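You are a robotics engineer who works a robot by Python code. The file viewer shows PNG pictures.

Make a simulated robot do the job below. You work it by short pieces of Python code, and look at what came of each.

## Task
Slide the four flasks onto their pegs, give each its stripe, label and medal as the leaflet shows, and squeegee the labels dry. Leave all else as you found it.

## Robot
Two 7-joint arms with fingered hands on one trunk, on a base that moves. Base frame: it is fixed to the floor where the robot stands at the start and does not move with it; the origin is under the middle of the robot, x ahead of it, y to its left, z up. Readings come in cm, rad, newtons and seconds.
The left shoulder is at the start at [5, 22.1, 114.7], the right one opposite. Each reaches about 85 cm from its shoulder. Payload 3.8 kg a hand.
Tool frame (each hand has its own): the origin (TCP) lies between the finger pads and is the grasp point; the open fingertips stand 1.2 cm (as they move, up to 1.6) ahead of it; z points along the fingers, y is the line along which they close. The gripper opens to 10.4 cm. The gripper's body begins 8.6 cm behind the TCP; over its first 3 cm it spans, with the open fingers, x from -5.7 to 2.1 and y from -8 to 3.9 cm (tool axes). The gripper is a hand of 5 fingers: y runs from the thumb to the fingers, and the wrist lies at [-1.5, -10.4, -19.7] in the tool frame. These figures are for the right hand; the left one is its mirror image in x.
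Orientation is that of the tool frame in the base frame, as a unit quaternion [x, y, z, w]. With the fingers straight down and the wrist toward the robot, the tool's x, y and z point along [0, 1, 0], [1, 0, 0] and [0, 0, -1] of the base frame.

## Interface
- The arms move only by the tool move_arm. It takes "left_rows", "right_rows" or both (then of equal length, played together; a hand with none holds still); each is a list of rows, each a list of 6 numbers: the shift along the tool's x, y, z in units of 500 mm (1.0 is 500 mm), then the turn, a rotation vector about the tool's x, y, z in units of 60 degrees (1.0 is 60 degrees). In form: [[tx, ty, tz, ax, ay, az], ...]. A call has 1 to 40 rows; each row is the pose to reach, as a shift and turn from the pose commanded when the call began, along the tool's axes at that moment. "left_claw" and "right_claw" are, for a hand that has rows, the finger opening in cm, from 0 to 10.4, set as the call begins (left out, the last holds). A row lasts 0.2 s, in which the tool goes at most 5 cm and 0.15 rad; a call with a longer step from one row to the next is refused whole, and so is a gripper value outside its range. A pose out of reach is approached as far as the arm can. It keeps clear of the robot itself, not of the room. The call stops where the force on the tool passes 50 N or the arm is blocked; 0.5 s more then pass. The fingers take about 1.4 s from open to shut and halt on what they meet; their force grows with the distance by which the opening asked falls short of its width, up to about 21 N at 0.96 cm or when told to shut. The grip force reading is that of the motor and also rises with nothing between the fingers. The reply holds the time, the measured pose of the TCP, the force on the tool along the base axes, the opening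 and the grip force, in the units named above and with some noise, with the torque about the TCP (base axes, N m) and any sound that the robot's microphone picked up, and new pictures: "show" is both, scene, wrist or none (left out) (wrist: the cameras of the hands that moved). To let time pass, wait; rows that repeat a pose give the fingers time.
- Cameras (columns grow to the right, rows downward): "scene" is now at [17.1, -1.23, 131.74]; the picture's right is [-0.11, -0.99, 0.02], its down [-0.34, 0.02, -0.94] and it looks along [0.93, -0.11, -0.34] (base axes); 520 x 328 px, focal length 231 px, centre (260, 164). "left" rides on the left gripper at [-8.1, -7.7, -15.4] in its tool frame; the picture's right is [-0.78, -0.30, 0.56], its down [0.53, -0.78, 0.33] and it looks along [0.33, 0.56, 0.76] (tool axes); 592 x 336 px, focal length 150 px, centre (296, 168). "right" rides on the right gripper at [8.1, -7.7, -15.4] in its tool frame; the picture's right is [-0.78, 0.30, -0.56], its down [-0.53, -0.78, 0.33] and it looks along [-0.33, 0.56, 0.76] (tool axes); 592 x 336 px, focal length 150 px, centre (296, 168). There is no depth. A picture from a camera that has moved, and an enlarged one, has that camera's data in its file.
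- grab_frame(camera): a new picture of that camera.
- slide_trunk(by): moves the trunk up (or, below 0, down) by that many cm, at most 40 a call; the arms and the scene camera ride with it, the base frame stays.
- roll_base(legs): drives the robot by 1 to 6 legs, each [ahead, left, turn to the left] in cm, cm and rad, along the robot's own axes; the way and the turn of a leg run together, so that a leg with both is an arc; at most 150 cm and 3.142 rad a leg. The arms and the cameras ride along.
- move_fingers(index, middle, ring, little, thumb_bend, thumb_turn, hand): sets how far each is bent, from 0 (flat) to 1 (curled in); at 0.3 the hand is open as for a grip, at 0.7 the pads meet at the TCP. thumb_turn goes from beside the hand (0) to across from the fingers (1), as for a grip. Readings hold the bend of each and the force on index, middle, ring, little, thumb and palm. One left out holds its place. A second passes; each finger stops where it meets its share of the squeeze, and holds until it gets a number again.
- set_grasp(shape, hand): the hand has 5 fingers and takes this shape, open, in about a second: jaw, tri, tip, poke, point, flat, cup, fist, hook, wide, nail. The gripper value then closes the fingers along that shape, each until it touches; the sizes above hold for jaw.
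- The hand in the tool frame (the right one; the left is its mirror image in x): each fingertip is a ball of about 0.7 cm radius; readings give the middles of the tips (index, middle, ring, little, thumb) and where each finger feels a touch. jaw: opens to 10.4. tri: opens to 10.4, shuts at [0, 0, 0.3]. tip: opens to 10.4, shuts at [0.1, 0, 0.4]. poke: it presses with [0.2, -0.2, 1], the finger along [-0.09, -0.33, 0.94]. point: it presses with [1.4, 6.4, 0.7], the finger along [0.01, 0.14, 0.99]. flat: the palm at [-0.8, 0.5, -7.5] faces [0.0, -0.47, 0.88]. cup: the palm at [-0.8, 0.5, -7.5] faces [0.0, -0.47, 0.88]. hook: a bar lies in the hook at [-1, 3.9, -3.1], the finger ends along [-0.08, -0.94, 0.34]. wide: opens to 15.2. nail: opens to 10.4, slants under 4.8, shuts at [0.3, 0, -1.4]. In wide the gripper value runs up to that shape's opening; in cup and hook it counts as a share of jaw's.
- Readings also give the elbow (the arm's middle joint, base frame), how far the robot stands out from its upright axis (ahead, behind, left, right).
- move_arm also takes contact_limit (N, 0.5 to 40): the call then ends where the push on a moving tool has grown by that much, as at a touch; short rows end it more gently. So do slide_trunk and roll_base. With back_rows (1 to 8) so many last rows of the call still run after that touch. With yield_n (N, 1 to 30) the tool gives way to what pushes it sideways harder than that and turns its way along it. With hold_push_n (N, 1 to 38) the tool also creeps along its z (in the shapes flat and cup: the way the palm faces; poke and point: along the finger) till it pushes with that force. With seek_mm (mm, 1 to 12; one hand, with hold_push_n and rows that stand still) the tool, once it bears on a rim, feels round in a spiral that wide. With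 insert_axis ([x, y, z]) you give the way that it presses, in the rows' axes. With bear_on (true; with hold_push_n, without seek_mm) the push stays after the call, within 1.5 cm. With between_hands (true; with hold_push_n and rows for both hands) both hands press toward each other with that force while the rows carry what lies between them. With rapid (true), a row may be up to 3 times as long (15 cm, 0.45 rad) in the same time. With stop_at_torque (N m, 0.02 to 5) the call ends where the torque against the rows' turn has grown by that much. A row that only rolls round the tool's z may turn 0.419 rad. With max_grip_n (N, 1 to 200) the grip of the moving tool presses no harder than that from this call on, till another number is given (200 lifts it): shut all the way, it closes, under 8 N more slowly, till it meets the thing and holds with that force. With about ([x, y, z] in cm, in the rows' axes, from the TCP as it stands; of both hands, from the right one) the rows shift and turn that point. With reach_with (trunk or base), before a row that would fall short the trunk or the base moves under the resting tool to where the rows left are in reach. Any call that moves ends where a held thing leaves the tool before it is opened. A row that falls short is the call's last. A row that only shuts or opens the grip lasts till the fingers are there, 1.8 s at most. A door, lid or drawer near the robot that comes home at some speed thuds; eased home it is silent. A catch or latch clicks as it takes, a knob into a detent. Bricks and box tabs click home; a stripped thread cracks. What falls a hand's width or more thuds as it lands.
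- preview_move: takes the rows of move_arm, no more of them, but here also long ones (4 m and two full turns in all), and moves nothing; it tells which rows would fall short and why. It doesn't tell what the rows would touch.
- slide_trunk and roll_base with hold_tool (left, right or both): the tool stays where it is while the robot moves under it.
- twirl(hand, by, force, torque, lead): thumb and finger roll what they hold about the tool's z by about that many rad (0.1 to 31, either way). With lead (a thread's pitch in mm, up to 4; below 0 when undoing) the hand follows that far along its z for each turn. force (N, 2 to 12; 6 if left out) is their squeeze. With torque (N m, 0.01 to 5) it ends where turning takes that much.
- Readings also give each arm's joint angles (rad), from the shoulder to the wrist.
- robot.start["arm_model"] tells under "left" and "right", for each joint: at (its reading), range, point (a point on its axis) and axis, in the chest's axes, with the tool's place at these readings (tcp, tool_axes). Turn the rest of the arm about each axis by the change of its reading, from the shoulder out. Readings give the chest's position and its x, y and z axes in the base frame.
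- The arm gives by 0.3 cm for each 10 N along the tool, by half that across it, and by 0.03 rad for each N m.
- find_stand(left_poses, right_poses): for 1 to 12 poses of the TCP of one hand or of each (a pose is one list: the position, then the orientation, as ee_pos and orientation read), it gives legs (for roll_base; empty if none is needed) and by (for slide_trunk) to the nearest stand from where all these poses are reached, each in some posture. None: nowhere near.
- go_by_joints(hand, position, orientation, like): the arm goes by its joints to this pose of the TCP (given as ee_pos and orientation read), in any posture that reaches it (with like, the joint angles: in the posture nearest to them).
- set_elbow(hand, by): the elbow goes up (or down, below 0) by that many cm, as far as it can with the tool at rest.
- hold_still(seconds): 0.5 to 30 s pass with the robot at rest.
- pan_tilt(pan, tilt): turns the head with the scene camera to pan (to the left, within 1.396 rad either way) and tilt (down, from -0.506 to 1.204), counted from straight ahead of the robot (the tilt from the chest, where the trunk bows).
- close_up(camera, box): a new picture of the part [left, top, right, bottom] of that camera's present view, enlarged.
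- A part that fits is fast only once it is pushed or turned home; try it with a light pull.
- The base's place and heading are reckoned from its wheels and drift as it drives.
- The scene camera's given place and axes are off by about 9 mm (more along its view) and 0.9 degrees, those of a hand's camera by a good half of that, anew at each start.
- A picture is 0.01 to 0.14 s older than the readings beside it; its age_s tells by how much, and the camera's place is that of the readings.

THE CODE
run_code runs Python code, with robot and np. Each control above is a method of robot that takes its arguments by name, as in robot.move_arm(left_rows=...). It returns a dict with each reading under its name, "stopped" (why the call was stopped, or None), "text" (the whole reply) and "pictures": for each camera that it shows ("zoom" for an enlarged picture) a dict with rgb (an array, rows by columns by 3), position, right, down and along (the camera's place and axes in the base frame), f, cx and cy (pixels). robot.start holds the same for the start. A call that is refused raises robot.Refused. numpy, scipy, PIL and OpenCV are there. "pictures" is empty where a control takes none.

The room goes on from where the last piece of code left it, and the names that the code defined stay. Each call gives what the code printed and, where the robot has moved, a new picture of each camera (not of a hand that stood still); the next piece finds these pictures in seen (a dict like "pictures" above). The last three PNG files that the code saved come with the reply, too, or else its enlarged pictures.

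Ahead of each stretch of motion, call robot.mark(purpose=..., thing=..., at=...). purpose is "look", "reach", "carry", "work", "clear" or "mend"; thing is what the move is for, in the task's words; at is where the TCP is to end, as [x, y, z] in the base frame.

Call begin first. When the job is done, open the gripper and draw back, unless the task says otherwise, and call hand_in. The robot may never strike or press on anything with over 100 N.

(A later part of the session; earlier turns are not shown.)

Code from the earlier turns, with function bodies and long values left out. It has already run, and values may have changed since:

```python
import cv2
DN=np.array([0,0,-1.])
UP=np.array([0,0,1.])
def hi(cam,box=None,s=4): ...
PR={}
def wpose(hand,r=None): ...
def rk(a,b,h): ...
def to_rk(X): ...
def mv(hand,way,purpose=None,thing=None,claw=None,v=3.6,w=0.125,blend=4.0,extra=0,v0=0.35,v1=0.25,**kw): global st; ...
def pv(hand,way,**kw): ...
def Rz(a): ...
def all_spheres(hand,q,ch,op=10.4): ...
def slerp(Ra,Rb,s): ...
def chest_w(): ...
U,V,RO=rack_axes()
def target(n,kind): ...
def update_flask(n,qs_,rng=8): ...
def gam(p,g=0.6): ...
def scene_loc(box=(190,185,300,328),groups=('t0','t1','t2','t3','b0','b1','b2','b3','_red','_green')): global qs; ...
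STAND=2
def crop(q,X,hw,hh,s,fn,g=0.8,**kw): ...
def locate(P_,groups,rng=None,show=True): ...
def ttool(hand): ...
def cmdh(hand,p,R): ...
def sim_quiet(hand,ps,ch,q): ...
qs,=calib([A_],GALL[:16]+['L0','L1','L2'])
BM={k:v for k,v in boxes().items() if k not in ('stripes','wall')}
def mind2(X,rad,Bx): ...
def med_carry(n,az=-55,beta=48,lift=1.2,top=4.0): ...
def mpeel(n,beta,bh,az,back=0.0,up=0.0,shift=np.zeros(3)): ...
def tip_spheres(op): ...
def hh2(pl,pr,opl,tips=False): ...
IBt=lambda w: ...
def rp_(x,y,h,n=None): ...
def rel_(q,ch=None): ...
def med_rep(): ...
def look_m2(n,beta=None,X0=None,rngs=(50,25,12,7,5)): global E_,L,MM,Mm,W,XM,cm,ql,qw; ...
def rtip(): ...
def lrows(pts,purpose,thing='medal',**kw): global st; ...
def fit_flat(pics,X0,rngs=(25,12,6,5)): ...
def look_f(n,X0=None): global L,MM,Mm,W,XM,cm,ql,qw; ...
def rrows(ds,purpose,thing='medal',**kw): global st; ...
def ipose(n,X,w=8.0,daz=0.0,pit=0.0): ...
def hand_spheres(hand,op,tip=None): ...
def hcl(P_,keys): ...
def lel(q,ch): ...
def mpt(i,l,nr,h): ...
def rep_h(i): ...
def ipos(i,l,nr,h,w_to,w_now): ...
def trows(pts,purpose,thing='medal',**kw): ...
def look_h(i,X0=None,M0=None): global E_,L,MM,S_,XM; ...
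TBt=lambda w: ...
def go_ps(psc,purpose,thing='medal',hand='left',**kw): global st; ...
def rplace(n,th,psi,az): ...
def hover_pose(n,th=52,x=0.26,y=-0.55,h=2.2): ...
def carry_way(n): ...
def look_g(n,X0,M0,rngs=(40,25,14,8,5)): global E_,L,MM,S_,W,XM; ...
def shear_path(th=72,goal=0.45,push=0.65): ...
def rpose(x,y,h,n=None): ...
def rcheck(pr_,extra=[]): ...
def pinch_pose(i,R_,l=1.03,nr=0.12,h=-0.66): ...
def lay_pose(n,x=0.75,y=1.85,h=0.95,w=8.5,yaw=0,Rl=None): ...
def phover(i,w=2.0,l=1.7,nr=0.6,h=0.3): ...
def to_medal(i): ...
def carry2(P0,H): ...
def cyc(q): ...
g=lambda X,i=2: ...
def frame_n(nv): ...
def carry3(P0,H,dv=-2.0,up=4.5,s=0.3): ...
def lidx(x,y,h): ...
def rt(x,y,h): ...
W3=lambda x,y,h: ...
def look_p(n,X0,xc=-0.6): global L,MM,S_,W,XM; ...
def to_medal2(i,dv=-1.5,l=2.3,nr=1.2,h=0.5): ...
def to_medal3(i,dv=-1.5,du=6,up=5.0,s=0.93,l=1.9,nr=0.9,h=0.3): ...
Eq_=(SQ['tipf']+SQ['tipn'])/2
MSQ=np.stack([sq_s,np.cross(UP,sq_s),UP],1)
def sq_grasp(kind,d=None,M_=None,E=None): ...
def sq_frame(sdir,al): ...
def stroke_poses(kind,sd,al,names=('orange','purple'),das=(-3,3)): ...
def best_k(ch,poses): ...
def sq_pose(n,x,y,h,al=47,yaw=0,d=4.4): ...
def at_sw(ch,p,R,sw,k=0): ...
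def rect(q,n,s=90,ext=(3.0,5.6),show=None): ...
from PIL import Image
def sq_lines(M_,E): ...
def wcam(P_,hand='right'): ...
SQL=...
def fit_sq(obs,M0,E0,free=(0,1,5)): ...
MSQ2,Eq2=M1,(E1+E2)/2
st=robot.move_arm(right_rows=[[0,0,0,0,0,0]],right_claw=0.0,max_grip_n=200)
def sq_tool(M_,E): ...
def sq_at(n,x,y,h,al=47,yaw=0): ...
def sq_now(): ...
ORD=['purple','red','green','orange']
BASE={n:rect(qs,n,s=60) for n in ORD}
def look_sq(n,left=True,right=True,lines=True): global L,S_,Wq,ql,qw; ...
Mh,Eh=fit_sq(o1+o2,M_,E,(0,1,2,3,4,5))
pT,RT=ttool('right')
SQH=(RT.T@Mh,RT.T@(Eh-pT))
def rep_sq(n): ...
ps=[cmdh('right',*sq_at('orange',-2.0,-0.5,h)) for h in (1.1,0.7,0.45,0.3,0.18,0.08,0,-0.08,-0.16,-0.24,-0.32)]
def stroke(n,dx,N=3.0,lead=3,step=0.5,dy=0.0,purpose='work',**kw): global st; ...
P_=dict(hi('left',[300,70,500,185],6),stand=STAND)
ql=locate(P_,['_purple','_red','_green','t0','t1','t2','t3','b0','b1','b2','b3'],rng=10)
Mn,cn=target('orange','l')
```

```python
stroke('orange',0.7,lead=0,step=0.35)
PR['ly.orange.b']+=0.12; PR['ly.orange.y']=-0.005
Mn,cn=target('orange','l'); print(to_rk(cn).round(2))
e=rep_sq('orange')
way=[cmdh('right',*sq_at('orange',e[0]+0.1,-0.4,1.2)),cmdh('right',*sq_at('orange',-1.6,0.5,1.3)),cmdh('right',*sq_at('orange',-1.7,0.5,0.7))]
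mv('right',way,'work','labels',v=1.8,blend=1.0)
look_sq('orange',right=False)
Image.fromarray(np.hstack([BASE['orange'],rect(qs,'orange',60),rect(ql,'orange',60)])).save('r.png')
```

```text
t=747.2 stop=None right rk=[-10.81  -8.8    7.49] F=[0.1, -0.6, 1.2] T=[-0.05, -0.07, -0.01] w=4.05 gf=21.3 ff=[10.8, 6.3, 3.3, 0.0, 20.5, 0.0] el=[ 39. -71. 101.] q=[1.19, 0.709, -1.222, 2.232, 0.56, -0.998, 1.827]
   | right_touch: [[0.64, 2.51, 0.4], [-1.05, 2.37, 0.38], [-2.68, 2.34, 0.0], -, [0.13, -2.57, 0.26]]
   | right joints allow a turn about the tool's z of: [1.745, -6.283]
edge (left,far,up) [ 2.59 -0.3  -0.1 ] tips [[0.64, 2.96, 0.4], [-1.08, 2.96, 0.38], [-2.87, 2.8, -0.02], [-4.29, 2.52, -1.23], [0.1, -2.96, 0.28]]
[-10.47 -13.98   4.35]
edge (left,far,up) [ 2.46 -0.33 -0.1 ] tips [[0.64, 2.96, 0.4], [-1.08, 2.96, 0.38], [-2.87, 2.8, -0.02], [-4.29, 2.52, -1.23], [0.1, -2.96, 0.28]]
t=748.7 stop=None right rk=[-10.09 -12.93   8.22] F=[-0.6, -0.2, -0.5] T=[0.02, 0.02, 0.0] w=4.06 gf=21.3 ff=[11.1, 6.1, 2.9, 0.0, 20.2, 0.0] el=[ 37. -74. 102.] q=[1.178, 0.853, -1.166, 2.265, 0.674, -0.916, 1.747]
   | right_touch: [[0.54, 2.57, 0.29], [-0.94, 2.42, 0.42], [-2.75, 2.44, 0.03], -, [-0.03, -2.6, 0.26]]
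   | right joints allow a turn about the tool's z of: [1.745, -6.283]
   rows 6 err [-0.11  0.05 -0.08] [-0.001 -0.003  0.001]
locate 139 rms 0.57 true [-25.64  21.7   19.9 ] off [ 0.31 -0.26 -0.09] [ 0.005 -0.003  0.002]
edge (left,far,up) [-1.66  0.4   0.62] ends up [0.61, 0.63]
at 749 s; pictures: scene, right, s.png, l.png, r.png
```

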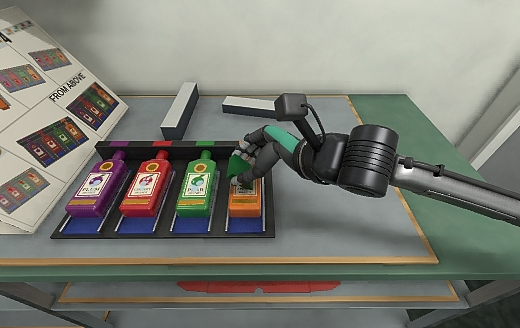

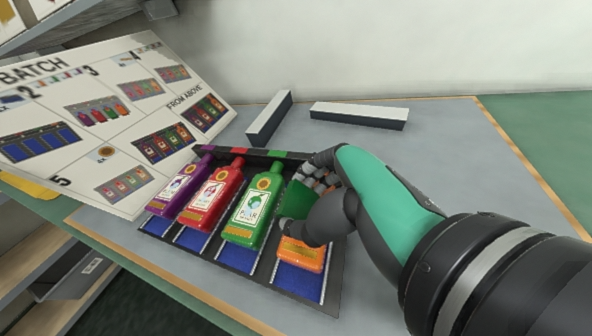

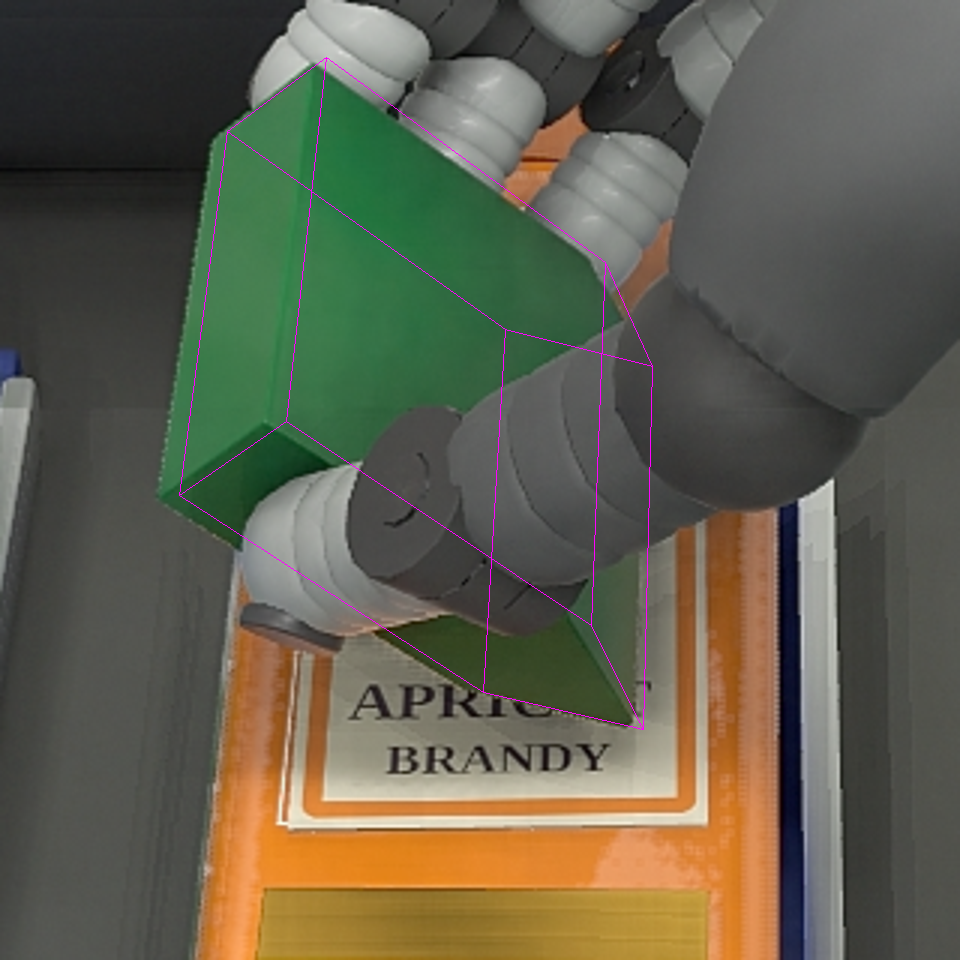

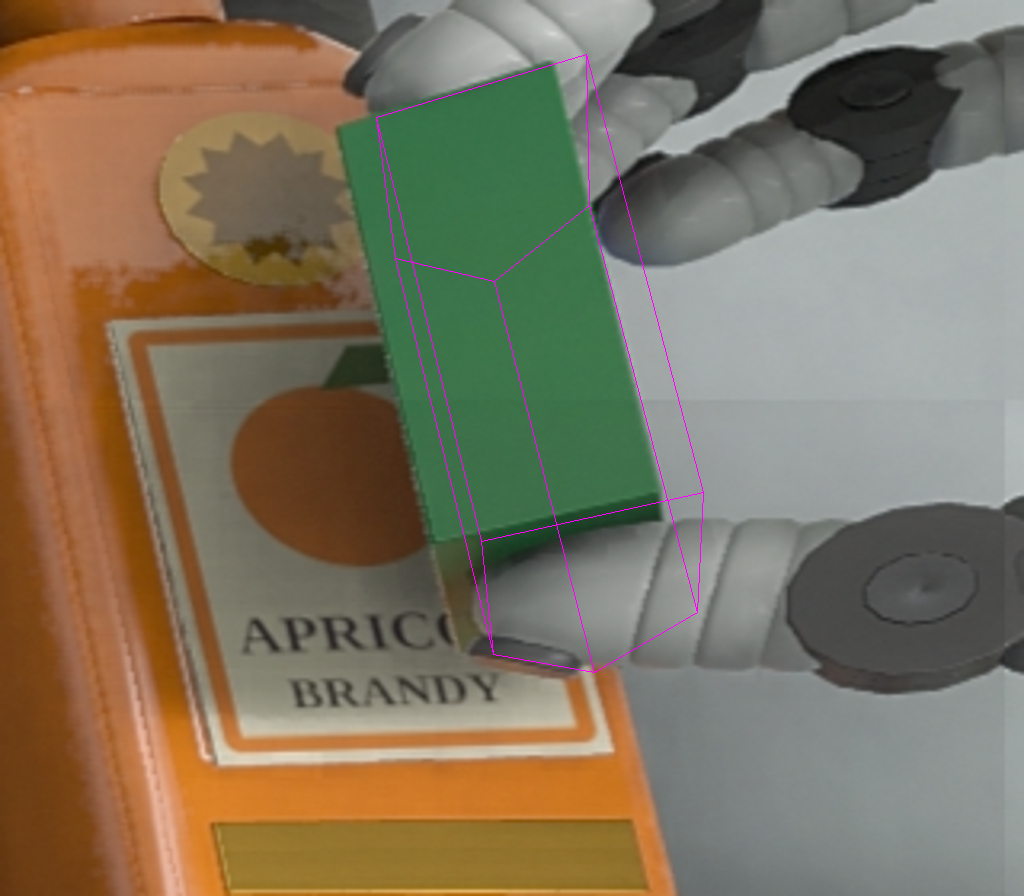

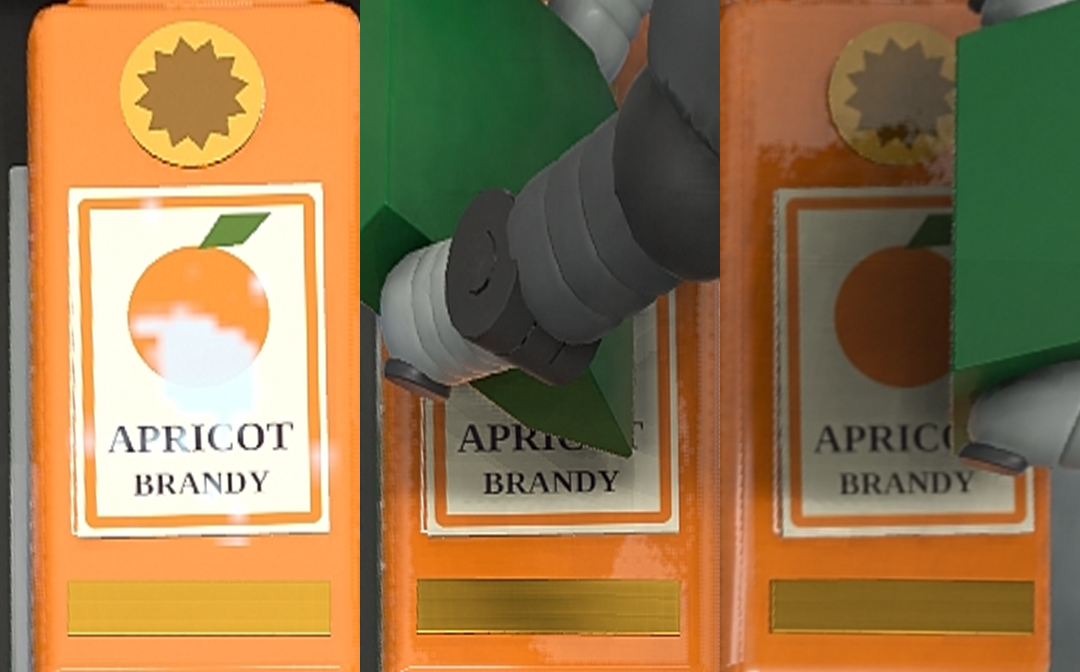

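```python
def marked(q,n,s=60):
    im=np.ascontiguousarray(rect(q,n,s)); 
    for x in (-2.085,2.085):
        for y in (-2.885,2.885): cv2.drawMarker(im,(int((x+3)*s),int((6.0-y)*s)),(0,0,255),cv2.MARKER_CROSS,12,1)
    return im
Image.fromarray(np.vstack([np.hstack([marked(q,n)[130:600] for n in ORD[:3]]) for q in (qs,ql)])).save('r.png')
def to_label(n,x=-2.05,y=0.0,h=0.25,up=1.6,go=True,yaw=0):
    M_,E=sq_now(); p,R=ttool('right'); T_=sq_at(n,x,y,h,47,yaw)
    way=[cmdh('right',p+UP*(up-max(0,E[2]-target(n,'l')[1][2]))+target(n,'l')[0][:,0]*0.8,R),cmdh('right',T_[0]+UP*(up-h)-target(n,'l')[0][:,0]*0.4,T_[1]),cmdh('right',*T_)]
    if go: mv('right',way,'carry','squeegee',v=2.2,blend=1.2,v1=0.15)
    else: pv('right',way,v=2.2,blend=1.2,v1=0.15)
    return way
for n in ORD[:3]: print(n,[round(PR[f'ly.{n}.{k}'],3) for k in 'aby'])
to_label('green',go=False)
```

```text
purple [-9.948, 14.3, 0.007]
red [-9.966, 4.855, -0.004]
green [-9.97, -4.633, -0.001]
7 rows: every row is in reach
at 749 s; pictures: scene, r.png
```

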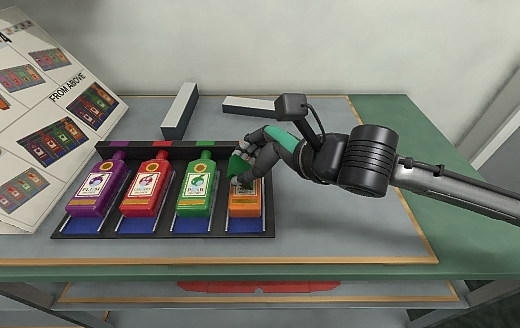

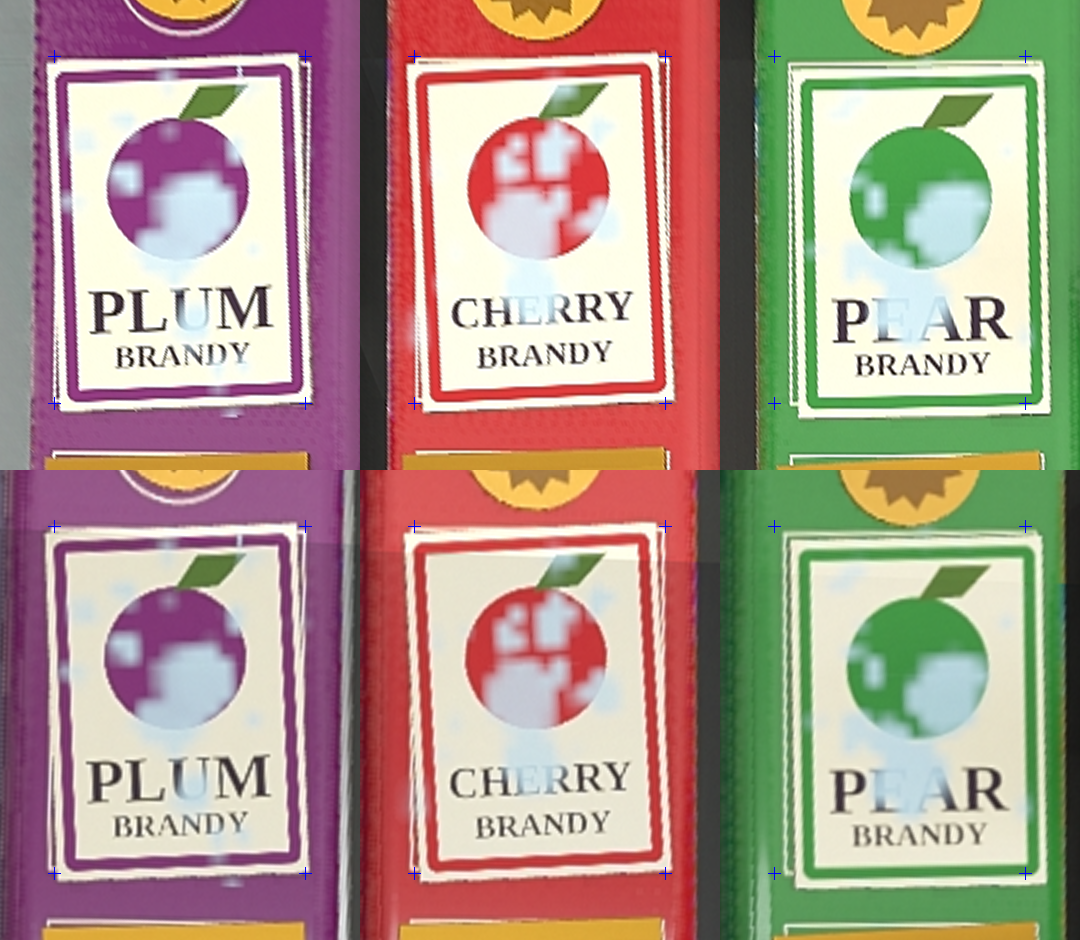

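```python
PR['ly.green.b']-=0.25
for n in ORD[:3]: update_flask(n,[qs,ql],rng=8)
Image.fromarray(np.vstack([np.hstack([marked(q,n)[130:600] for n in ORD[:3]]) for q in (qs,ql)])).save('r.png')
print([round(PR[f'ly.orange.{k}'],3) for k in 'aby'])
```

```text
purple 60 rms 0.6 [-9.948 14.3    0.007] -> [-9.935 14.316  0.008]
red 68 rms 0.65 [-9.966  4.855 -0.004] -> [-9.97   4.885  0.005]
green 52 rms 0.62 [-9.97  -4.883 -0.001] -> [-10.127  -4.884   0.005]
[-10.001, -13.98, -0.005]
at 749 s; pictures: r.png
```

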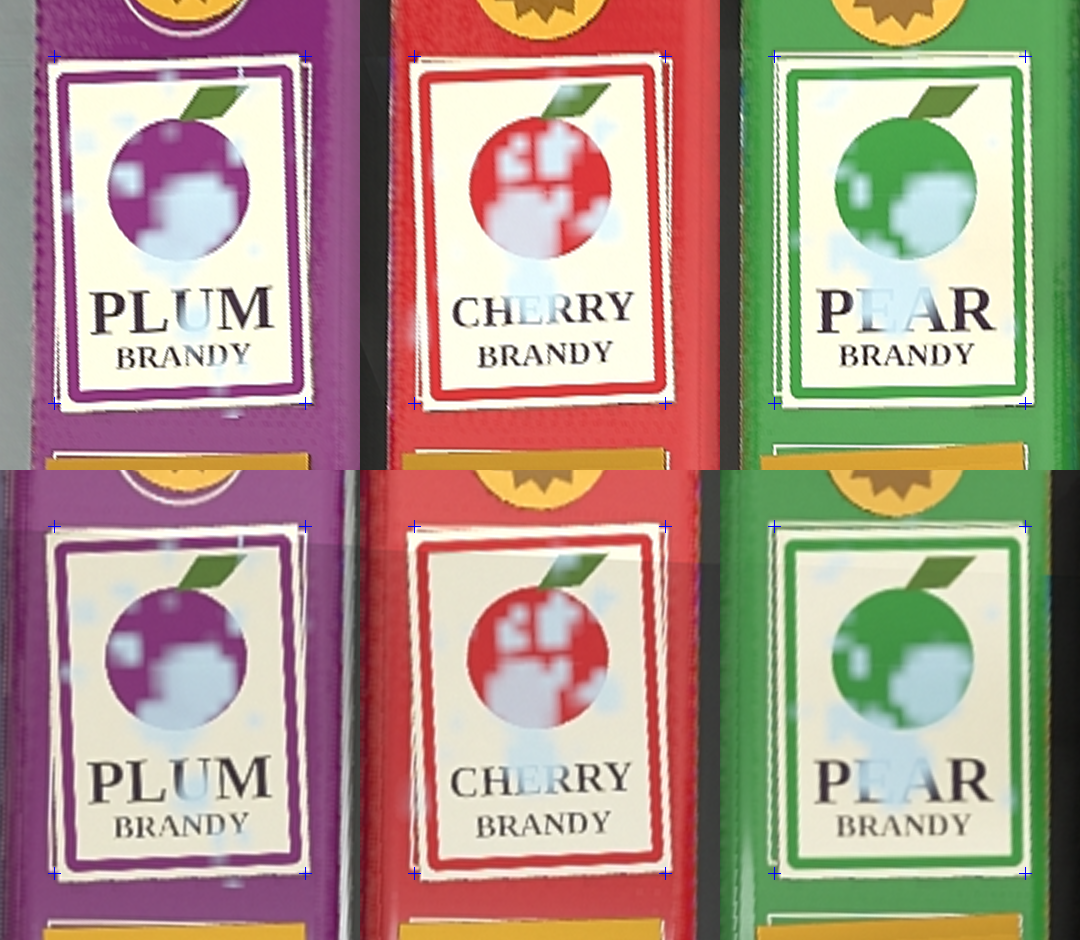

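```python
def stroke2(n,pts,N=3.0,lead=4,step=0.5):
    global st
    Mn,cn=target(n,'l'); p,R=wpose('right'); P=np.array([(0,0)]+list(pts),float); S=np.r_[0,np.cumsum(np.linalg.norm(np.diff(P,axis=0),axis=1))]
    k=int(np.ceil((S[-1]-0.25)/step)); ss=[0]*lead+list(np.linspace(0.25,S[-1],k+1))
    ps=[(p+Mn[:,0]*np.interp(s,S,P[:,0])+Mn[:,1]*np.interp(s,S,P[:,1]),R) for s in ss]
    go_ps(ps,'work','labels',hand='right',hold_push_n=N,insert_axis=[float(x) for x in R.T@DN]); return rep_sq(n)
to_label('green',x=-2.1,y=-0.3,h=0.25); e=rep_sq('green')
stroke2('green',[(0.5,0.35),(4.85,0.55)])
```

```text
t=750.7 stop=None right rk=[-10.91  -4.3    7.89] F=[-0.9, -1.0, -0.8] T=[-0.03, 0.01, 0.0] w=4.02 gf=21.4 ff=[11.1, 6.6, 2.4, 0.1, 20.0, 0.0] el=[ 42. -67. 100.] q=[1.218, 0.545, -1.244, 2.142, 0.529, -1.063, 1.854]
   | right_touch: [[0.58, 2.49, 0.38], [-1.07, 2.41, 0.37], [-2.81, 2.29, 0.06], -, [-0.04, -2.52, 0.35]]
   | right joints allow a turn about the tool's z of: [1.745, -6.283]
   rows 7 err [ 0.01 -0.02  0.03] [-0.001  0.006 -0.002]
edge (left,far,up) [-2.12 -0.32  0.28] tips [[0.64, 2.96, 0.4], [-1.08, 2.96, 0.38], [-2.79, 2.94, -0.01], [-4.29, 2.52, -1.23], [-0.07, -2.95, 0.32]]
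t=754.1 stop=None right rk=[-10.38   0.48   7.5 ] F=[1.5, -1.4, 3.3] T=[-0.09, -0.09, -0.04] w=4.05 gf=21.2 ff=[10.6, 6.3, 3.5, 0.1, 20.4, 0.1] el=[ 43. -62. 100.] q=[1.22, 0.372, -1.267, 2.012, 0.463, -1.096, 1.868]
   | right_touch: [[0.62, 2.57, 0.42], [-0.95, 2.44, 0.4], [-2.81, 2.31, 0.02], -, [0.14, -2.63, 0.21]]
   | right joints allow a turn about the tool's z of: [1.745, -6.283]
edge (left,far,up) [ 2.67  0.24 -0.11] tips [[0.64, 2.96, 0.4], [-1.08, 2.96, 0.38], [-2.79, 2.84, -0.06], [-4.29, 2.52, -1.23], [0.05, -2.93, 0.29]]
at 754 s; pictures: scene, right
```

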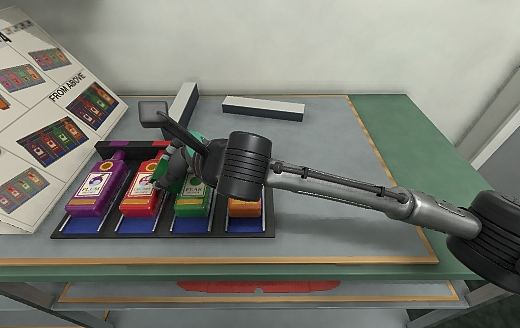

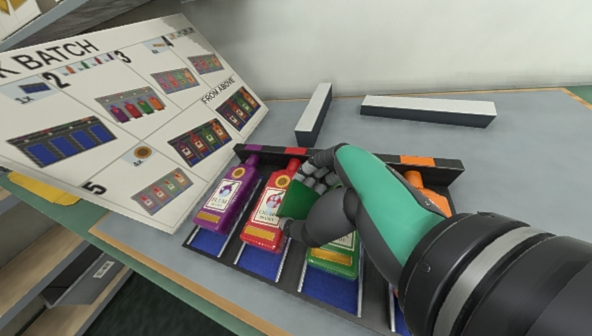

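```python
def look_lab2(n):
    global ql
    scene_loc((40,120,300,270),groups=('t0','t1','t2','t3','b0','b1','b2','b3','_purple'))
    P_=dict(hi('left',[300,70,500,185],6),stand=STAND); P_['rd']=st; ql=locate(P_,['_purple','t0','t1','t2','t3','b0','b1','b2','b3'],rng=10)
    Image.fromarray(np.hstack([BASE[n]]+[gam({'rgb':marked(q,n)},0.7)['rgb'].astype(np.uint8) for q in (qs,ql)])).save('r.png')
look_lab2('green')
ch=chest_w(); q_=np.array(st['right_joint angles'])
ps=[sq_at(n,x,0,0) for n in ('red','purple') for x in (-2.1,0,2.7)]
Q,m,E=sim_quiet('right',ps,ch,q_); print(Q.round(2),m.round(2),E); print([mind2(*[x[-6:] for x in all_spheres('right',q,ch,4.6)],BM) for q in Q])
S=hand_spheres('right',4.6); p_,R_=ps[-1]; print(mind2(p_+S[:,:3]@R_.T,S[:,3],{'leaflet':BM['leaflet']}), mind2(p_+(SQH[1]+np.array(list(SQL.values()))@SQH[0].T)@R_.T,np.zeros(8),{'leaflet':BM['leaflet']}))
pv('right',[cmdh('right',*ps[-1])],v=1.5)
```

```text
locate 72 rms 0.39 true [-25.67  21.71  19.99] off [ 0.3  -0.22 -0.01] [ 0.005 -0.002  0.001]
[[ 1.27  0.21 -1.32  1.88  0.43 -1.11  1.91]
 [ 1.28  0.14 -1.33  1.81  0.41 -1.11  1.92]
 [ 1.3   0.05 -1.34  1.72  0.4  -1.11  1.93]
 [ 1.34 -0.1  -1.37  1.55  0.4  -1.08  1.95]
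 [ 1.35 -0.17 -1.38  1.46  0.39 -1.06  1.96]
 [ 1.43 -0.26 -1.44  1.34  0.44 -1.01  2.02]] [1.54 0.15 1.12 0.63 2.43 0.89 0.99] 0.0003630412833136003
[(5.2, 'table', 2), (5.3, 'table', 2), (5.8, 'table', 2), (6.9, 'table', 2), (7.4, 'table', 2), (9.5, 'table', 2)]
(4.7, 'leaflet', 0) (4.6, 'leaflet', 2)
15 rows: every row is in reach
at 754 s; pictures: scene, r.png
```

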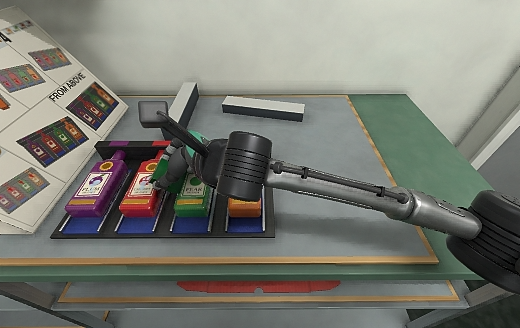

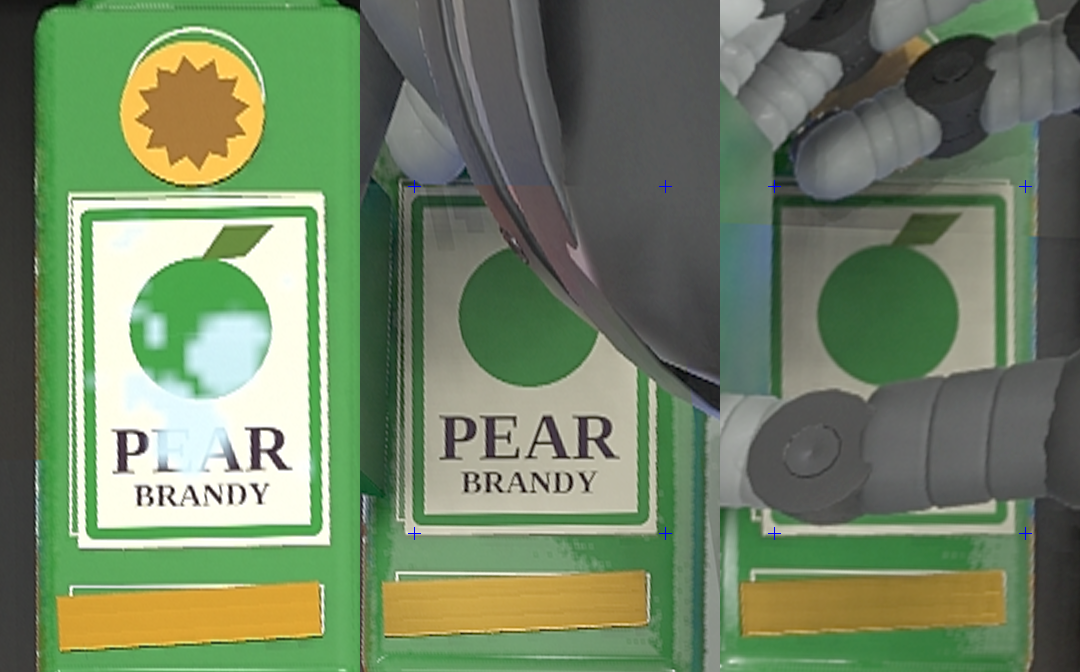

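```python
to_label('red',x=-2.1,y=-0.25,h=0.25); e=rep_sq('red')
stroke2('red',[(0.5,0.2),(4.8,0.4)])
look_lab2('red')
```

```text
t=755.7 stop=None right rk=[-10.51   5.45   7.7 ] F=[-0.2, -0.1, -1.5] T=[0.0, 0.03, -0.01] w=4.04 gf=21.5 ff=[11.6, 6.2, 2.9, 0.0, 20.6, 0.1] el=[ 44. -57. 100.] q=[1.244, 0.208, -1.299, 1.887, 0.414, -1.121, 1.899]
   | right_touch: [[0.67, 2.46, 0.42], [-1.14, 2.33, 0.45], [-2.68, 2.37, -0.03], -, [0.02, -2.61, 0.38]]
   | right joints allow a turn about the tool's z of: [1.92, -6.283]
   rows 6 err [ 0.19 -0.04 -0.15] [ 0.002  0.001 -0.001]
edge (left,far,up) [-2.13 -0.06  0.09] tips [[0.72, 2.87, 0.38], [-1.08, 2.96, 0.38], [-2.73, 2.89, 0.02], [-4.29, 2.52, -1.23], [0.07, -2.93, 0.3]]
t=759.1 stop=None right rk=[-10.35  10.24   7.5 ] F=[0.3, -0.7, 1.9] T=[-0.11, -0.06, -0.01] w=4.06 gf=20.9 ff=[11.6, 6.0, 2.8, 0.0, 20.6, 0.1] el=[ 44. -53. 100.] q=[1.25, 0.045, -1.311, 1.723, 0.374, -1.115, 1.897]
   | right_touch: [[0.55, 2.51, 0.4], [-1.05, 2.43, 0.38], [-2.73, 2.21, -0.01], -, [0.05, -2.61, 0.33]]
   | right joints allow a turn about the tool's z of: [1.92, -3.142]
edge (left,far,up) [ 2.66  0.14 -0.11] tips [[0.53, 2.97, 0.41], [-1.08, 2.96, 0.38], [-2.72, 2.89, 0.03], [-4.29, 2.52, -1.23], [0.15, -2.99, 0.22]]
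locate 75 rms 0.41 true [-25.65  21.73  19.97] off [ 0.3  -0.22 -0.02] [ 0.005 -0.002  0.001]
at 759 s; pictures: scene, right, r.png
```

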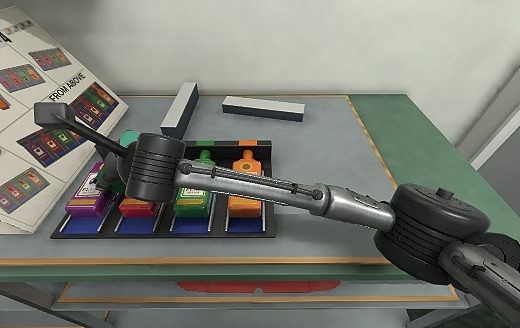

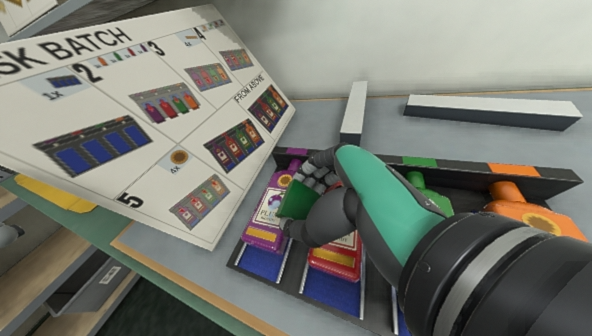

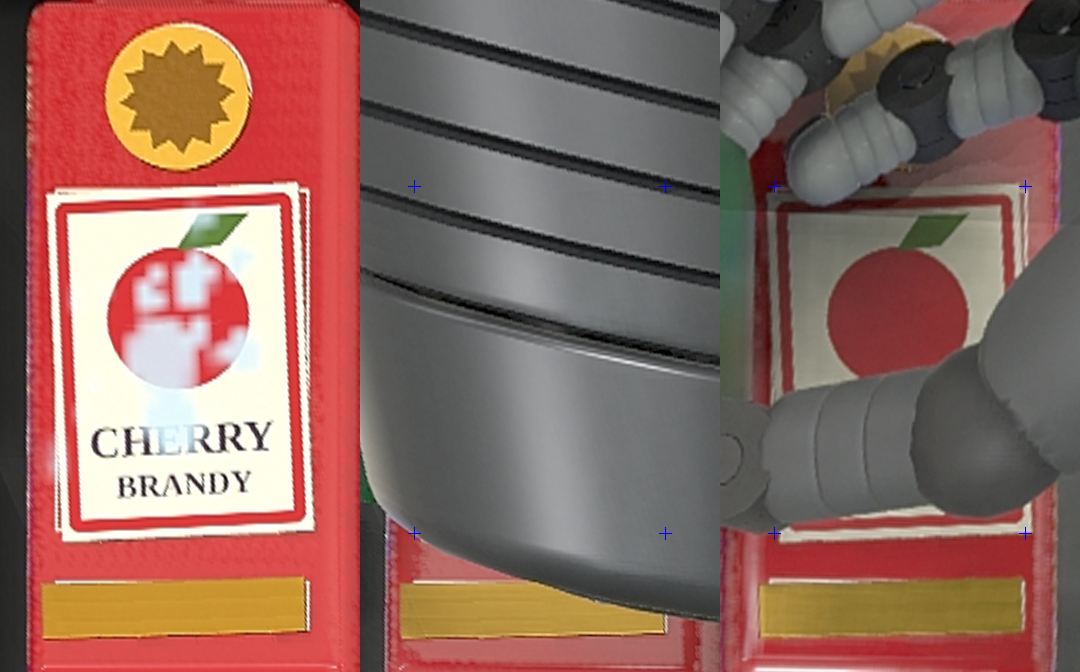

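```python
to_label('purple',x=-2.1,y=-0.3,h=0.28); e=rep_sq('purple')
stroke2('purple',[(0.5,-0.17-e[1]),(4.75,-0.05-e[1])])
P_=dict(hi('left',[300,70,500,185],6),stand=STAND); P_['rd']=st; ql=wcam(P_,'left')
Image.fromarray(np.hstack([gam({'rgb':marked(ql,n)},0.7)['rgb'].astype(np.uint8) for n in ORD])).save('r.png')
```

```text
t=760.8 stop=None right rk=[-10.64  14.95   7.83] F=[1.3, -0.3, -0.9] T=[0.02, -0.02, -0.03] w=4.06 gf=20.7 ff=[11.8, 6.0, 2.4, 0.0, 20.3, 0.0] el=[ 45. -49. 104.] q=[1.414, -0.082, -1.443, 1.557, 0.435, -1.051, 2.044]
   | right_touch: [[0.62, 2.54, 0.38], [-1.06, 2.45, 0.39], [-2.71, 2.33, -0.05], -, [0.09, -2.58, 0.35]]
   | right joints allow a turn about the tool's z of: [1.222, -2.618]
   rows 6 err [ 0.09  0.03 -0.05] [ 0.001  0.001 -0.001]
edge (left,far,up) [-2.06 -0.22  0.22] tips [[0.53, 2.97, 0.41], [-1.08, 2.96, 0.38], [-2.63, 2.9, -0.02], [-4.29, 2.52, -1.23], [0.15, -2.99, 0.22]]
t=764.2 stop=None right rk=[-10.47  19.63   7.32] F=[0.5, -1.2, 2.0] T=[-0.07, -0.12, -0.04] w=4.03 gf=21.5 ff=[11.2, 5.7, 3.8, 0.0, 20.9, 0.0] el=[ 44. -44. 104.] q=[1.403, -0.253, -1.44, 1.342, 0.415, -1.011, 2.016]
   | right_touch: [[0.54, 2.49, 0.45], [-1.22, 2.41, 0.46], [-2.67, 2.29, -0.08], -, [0.06, -2.6, 0.33]]
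   | right joints allow a turn about the tool's z of: [0.524, -2.094]
edge (left,far,up) [ 2.6  -0.02 -0.27] tips [[0.53, 2.97, 0.41], [-1.08, 2.96, 0.38], [-2.68, 2.7, -0.04], [-4.29, 2.52, -1.23], [0.15, -2.99, 0.22]]
at 764 s; pictures: scene, right, r.png
```

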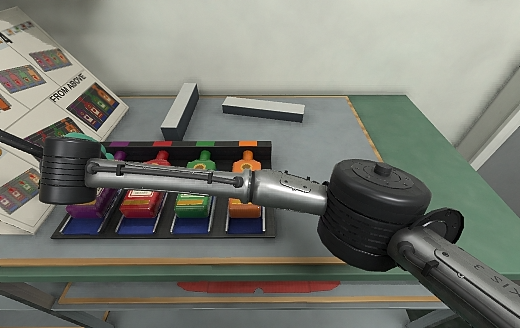

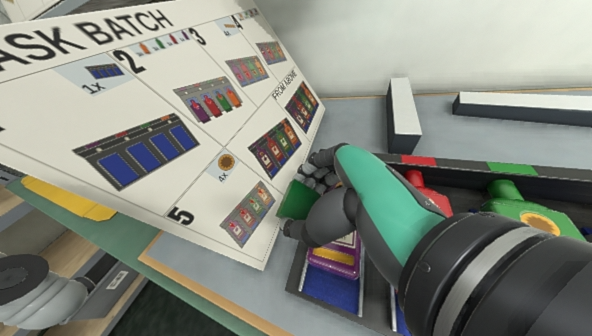

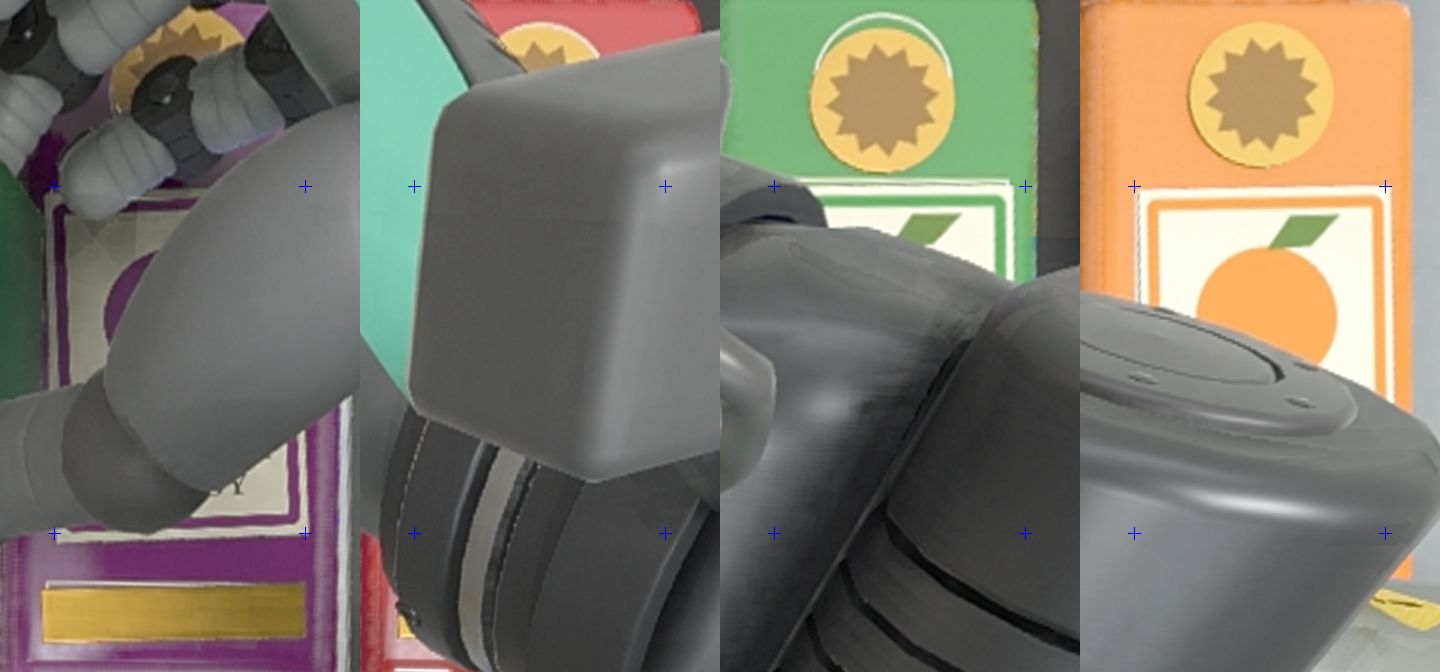

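```python
f_=0.4; Eb=Eq_+(Eq2-Eq_)*f_; Eb[2]=(Eq2[2]); Mb=Rz(0.08*f_)@MSQ
pB,RB=sq_tool(Mb,Eb); pT,RT=ttool('right'); print(to_rk(pB).round(2))
Rh=sq_at('orange',0,0,0)[1]
way=[cmdh('right',pT+UP*4.0+V*0.3,RT),cmdh('right',rk(-9,-8,13),slerp(Rh,RB,0.08)),cmdh('right',rk(-3,-28,12),slerp(Rh,RB,0.6)),cmdh('right',pB+UP*5.5,RB),cmdh('right',pB+UP*1.5,RB)]
ps=pv('right',way,v=3.6,w=0.11,blend=4)
Q,m,E=sim_quiet('right',ps,ch,np.array(st['right_joint angles'])); print(m.round(2),E,Q[-1].round(2),rel_(Q[-1]))
XL,rl=all_spheres('left',np.array(st['left_joint angles']),ch,8.75)
for (p_,R_),q_ in zip(ps,Q):
    X=p_+(SQH[1]+np.array(list(SQL.values()))@SQH[0].T)@R_.T; XA,rA=all_spheres('right',q_,ch,4.6); print(to_rk(p_).round(1),mind2(X,np.zeros(8),BM),mind2(XA,rA,BM),(np.linalg.norm(XA[:,None]-XL[None],axis=2)-rA[:,None]-rl[None]).min().round(1))
```

```text
[  6.9  -38.55   1.13]
22 rows: every row is in reach
[1.46 0.14 1.15 0.38 1.33 0.87 1.01] 1.2493906194478782e-05 [ 1.45  0.89 -1.23  1.43  1.52 -1.01 -0.22] (array([ 37.7, -75.6, 108. ]), array([ 67.8, -62.4, 110.4]))
[-10.5  19.8   9.1] (1.3, 'purple', 4) (1.9, 'purple', 12) 8.0
[-10.4  18.6  11.3] (3.6, 'purple', 5) (4.2, 'purple', 12) 9.1
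[-10.2  15.1  11.6] (3.9, 'purple', 5) (4.5, 'purple', 8) 11.2
[-10.   11.6  11.8] (4.2, 'red', 5) (4.7, 'red', 12) 13.5
[-9.9  8.  12. ] (4.3, 'red', 5) (4.9, 'red', 8) 16.0
[-9.7  4.5 12.2] (4.5, 'red', 5) (5.2, 'red', 8) 18.8
[-9.5  1.  12.4] (4.7, 'green', 5) (5.4, 'green', 8) 21.7
[-9.3 -2.6 12.6] (4.9, 'green', 5) (5.6, 'green', 8) 24.8
[-9.1 -6.1 12.7] (5.4, 'green', 5) (5.8, 'green', 8) 27.9
[-8.5 -9.6 12.8] (5.2, 'orange', 5) (5.9, 'orange', 8) 30.8
[ -7.6 -13.   12.6] (5.3, 'orange', 5) (6.0, 'orange', 8) 33.6
[ -6.5 -16.4  12.5] (5.9, 'rackwall', 4) (6.0, 'rackwall', 8) 36.4
[ -5.5 -19.7  12.3] (6.1, 'rackwall', 4) (5.8, 'rackwall', 8) 39.1
[ -4.5 -23.1  12.1] (7.3, 'rackwall', 2) (6.5, 'rackwall', 4) 41.9
[ -3.3 -26.5  11.8] (7.9, 'rackwall', 2) (7.7, 'rackwall', 0) 44.7
[ -1.6 -29.4  11. ] (9.1, 'rackwall', 2) (9.0, 'rackwall', 0) 47.4
[  0.6 -31.9   9.9] (8.5, 'table', 5) (8.5, 'table', 16) 50.0
[  2.9 -34.3   8.6] (7.6, 'table', 3) (7.3, 'table', 16) 52.6
[  5.1 -36.7   7.4] (6.4, 'table', 3) (6.2, 'table', 16) 54.7
[  6.7 -38.3   5.8] (4.7, 'table', 3) (4.6, 'table', 16) 54.5
[  6.8 -38.5   3.8] (2.7, 'table', 2) (2.6, 'table', 16) 54.5
[  6.8 -38.5   2.5] (1.4, 'table', 2) (1.3, 'table', 16) 54.5
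at 764 s; pictures: scene
```

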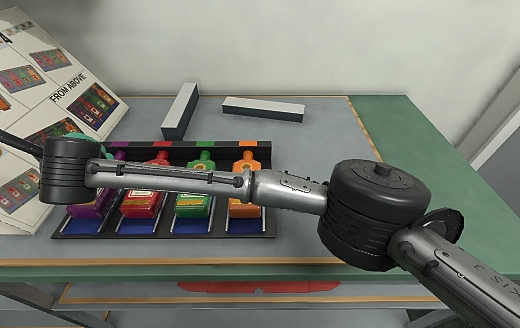

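```python
mv('right',way,'carry','squeegee',v=3.6,w=0.11,blend=4)
scene_loc((40,120,300,270),groups=('t0','t1','t2','t3','b0','b1','b2','b3'))
P_=dict(hi('left',[300,70,500,185],6),stand=STAND); P_['rd']=st; ql=locate(P_,['t0','t1','t2','t3','b0','b1','b2','b3'],rng=10)
PR['ly.green.b']+=0.25
for n in ORD: update_flask(n,[qs,ql],rng=8)
Image.fromarray(np.hstack([rect(qs,n,60) for n in ORD])).save('rs.png')
Image.fromarray(np.hstack([rect(ql,n,60) for n in ORD])).save('rl.png')
```

```text
t=768.9 stop=None right rk=[  6.93 -38.4    2.3 ] F=[0.7, 1.1, 0.0] T=[0.02, 0.0, -0.01] w=4.01 gf=20.8 ff=[11.6, 5.4, 3.1, 0.0, 19.9, 0.0] el=[ 38. -75. 110.] q=[1.553, 0.902, -1.393, 1.415, 1.607, -0.942, -0.227]
   | right_touch: [[0.62, 2.47, 0.46], [-1.07, 2.49, 0.36], [-2.7, 2.43, -0.01], -, [-0.03, -2.55, 0.19]]
   | right joints allow a turn about the tool's z of: [2.793, -1.047]
   rows 22 err [ 0.09  0.12 -0.2 ] [0.001 0.006 0.002]
locate 44 rms 0.26 true [-25.67  21.76  19.99] off [ 0.25 -0.2   0.01] [ 0.004 -0.    -0.002]
purple 61 rms 0.64 [-9.935 14.316  0.008] -> [-9.948 14.353  0.005]
red 64 rms 0.63 [-9.97   4.885  0.005] -> [-9.989  4.901  0.006]
green 44 rms 0.57 [-10.127  -4.634   0.005] -> [-10.1    -4.646   0.009]
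orange 52 rms 0.59 [-10.001 -13.98   -0.005] -> [-10.004 -14.081  -0.003]
at 769 s; pictures: scene, right, rs.png, rl.png
```

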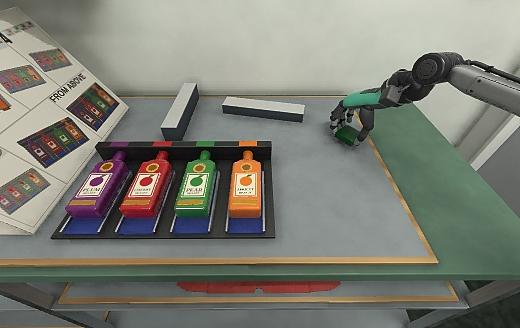

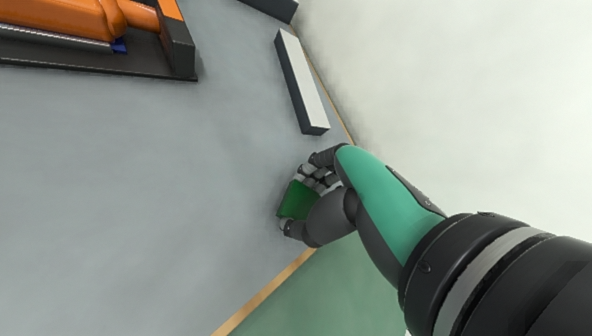

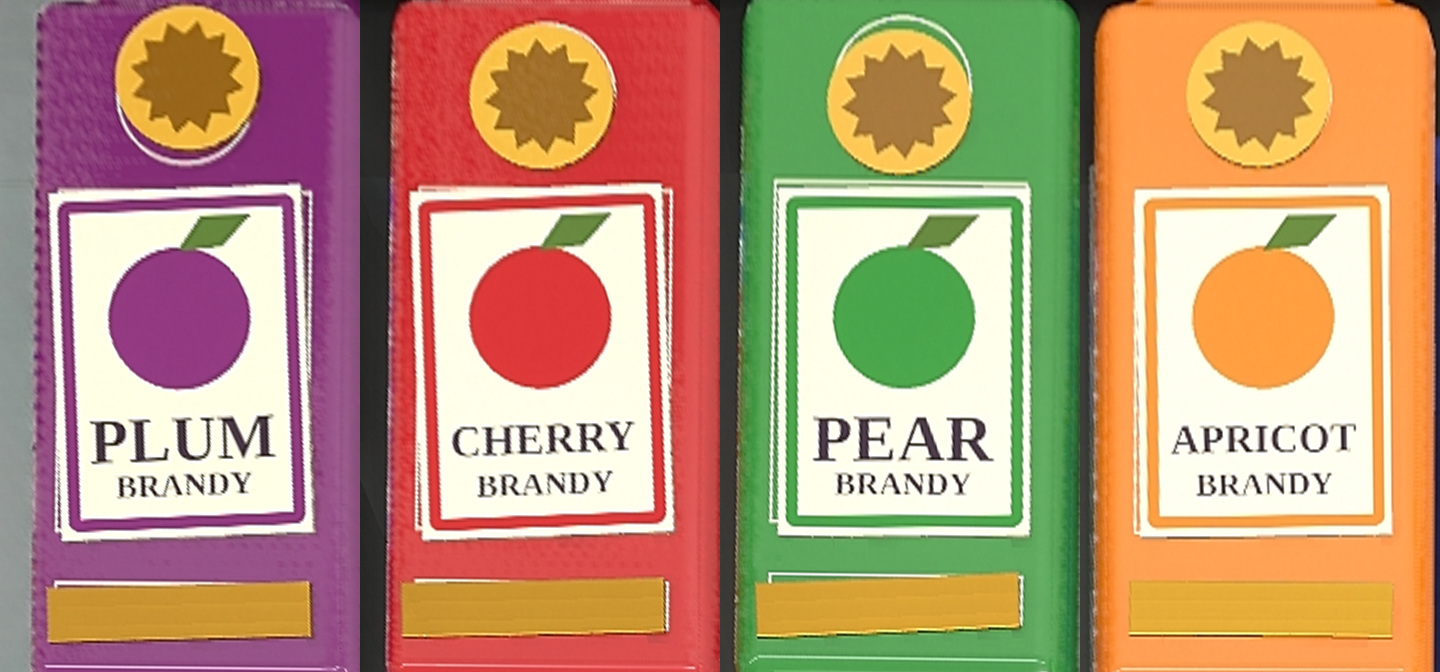

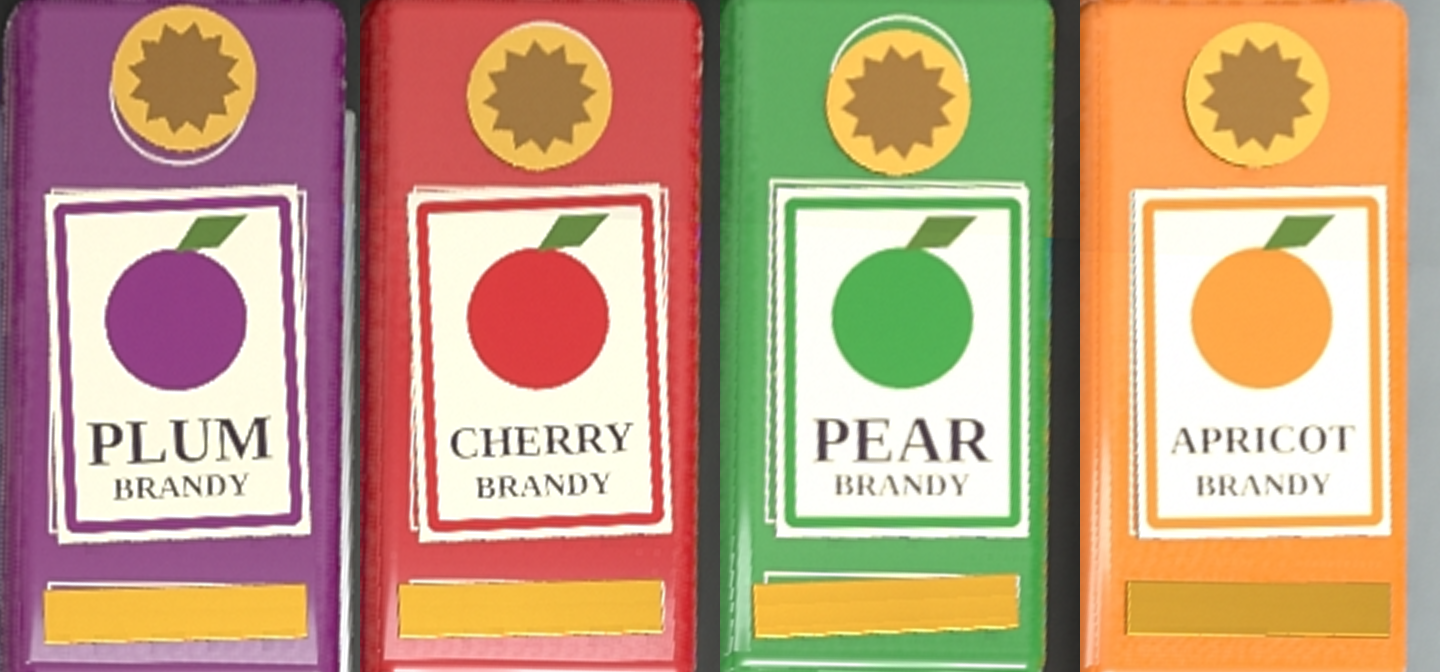

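```python
def bl(im):
    a=cv2.GaussianBlur(im.astype(np.float32),(0,0),2.0); d=(a[...,2]-a[...,0]); m=np.median(d[200:520,80:280][(a[200:520,80:280].min(2)>170)]); return np.clip(128+(d-m)*6,0,255).astype(np.uint8)
Image.fromarray(np.vstack([np.hstack([bl(BASE[n])[150:580] for n in ORD]),np.hstack([bl(rect(qs,n,60))[150:580] for n in ORD]),np.hstack([bl(rect(ql,n,60))[150:580] for n in ORD])])).save('wet.png')
crop(qs,rk(-2,0,3),620,130,1.3,'necks.png',g=0.6)
crop(ql,rk(-2,0,3),480,130,1.6,'necks_l.png',g=0.6)
```

```text
at 769 s; pictures: wet.png, necks.png, necks_l.png
```

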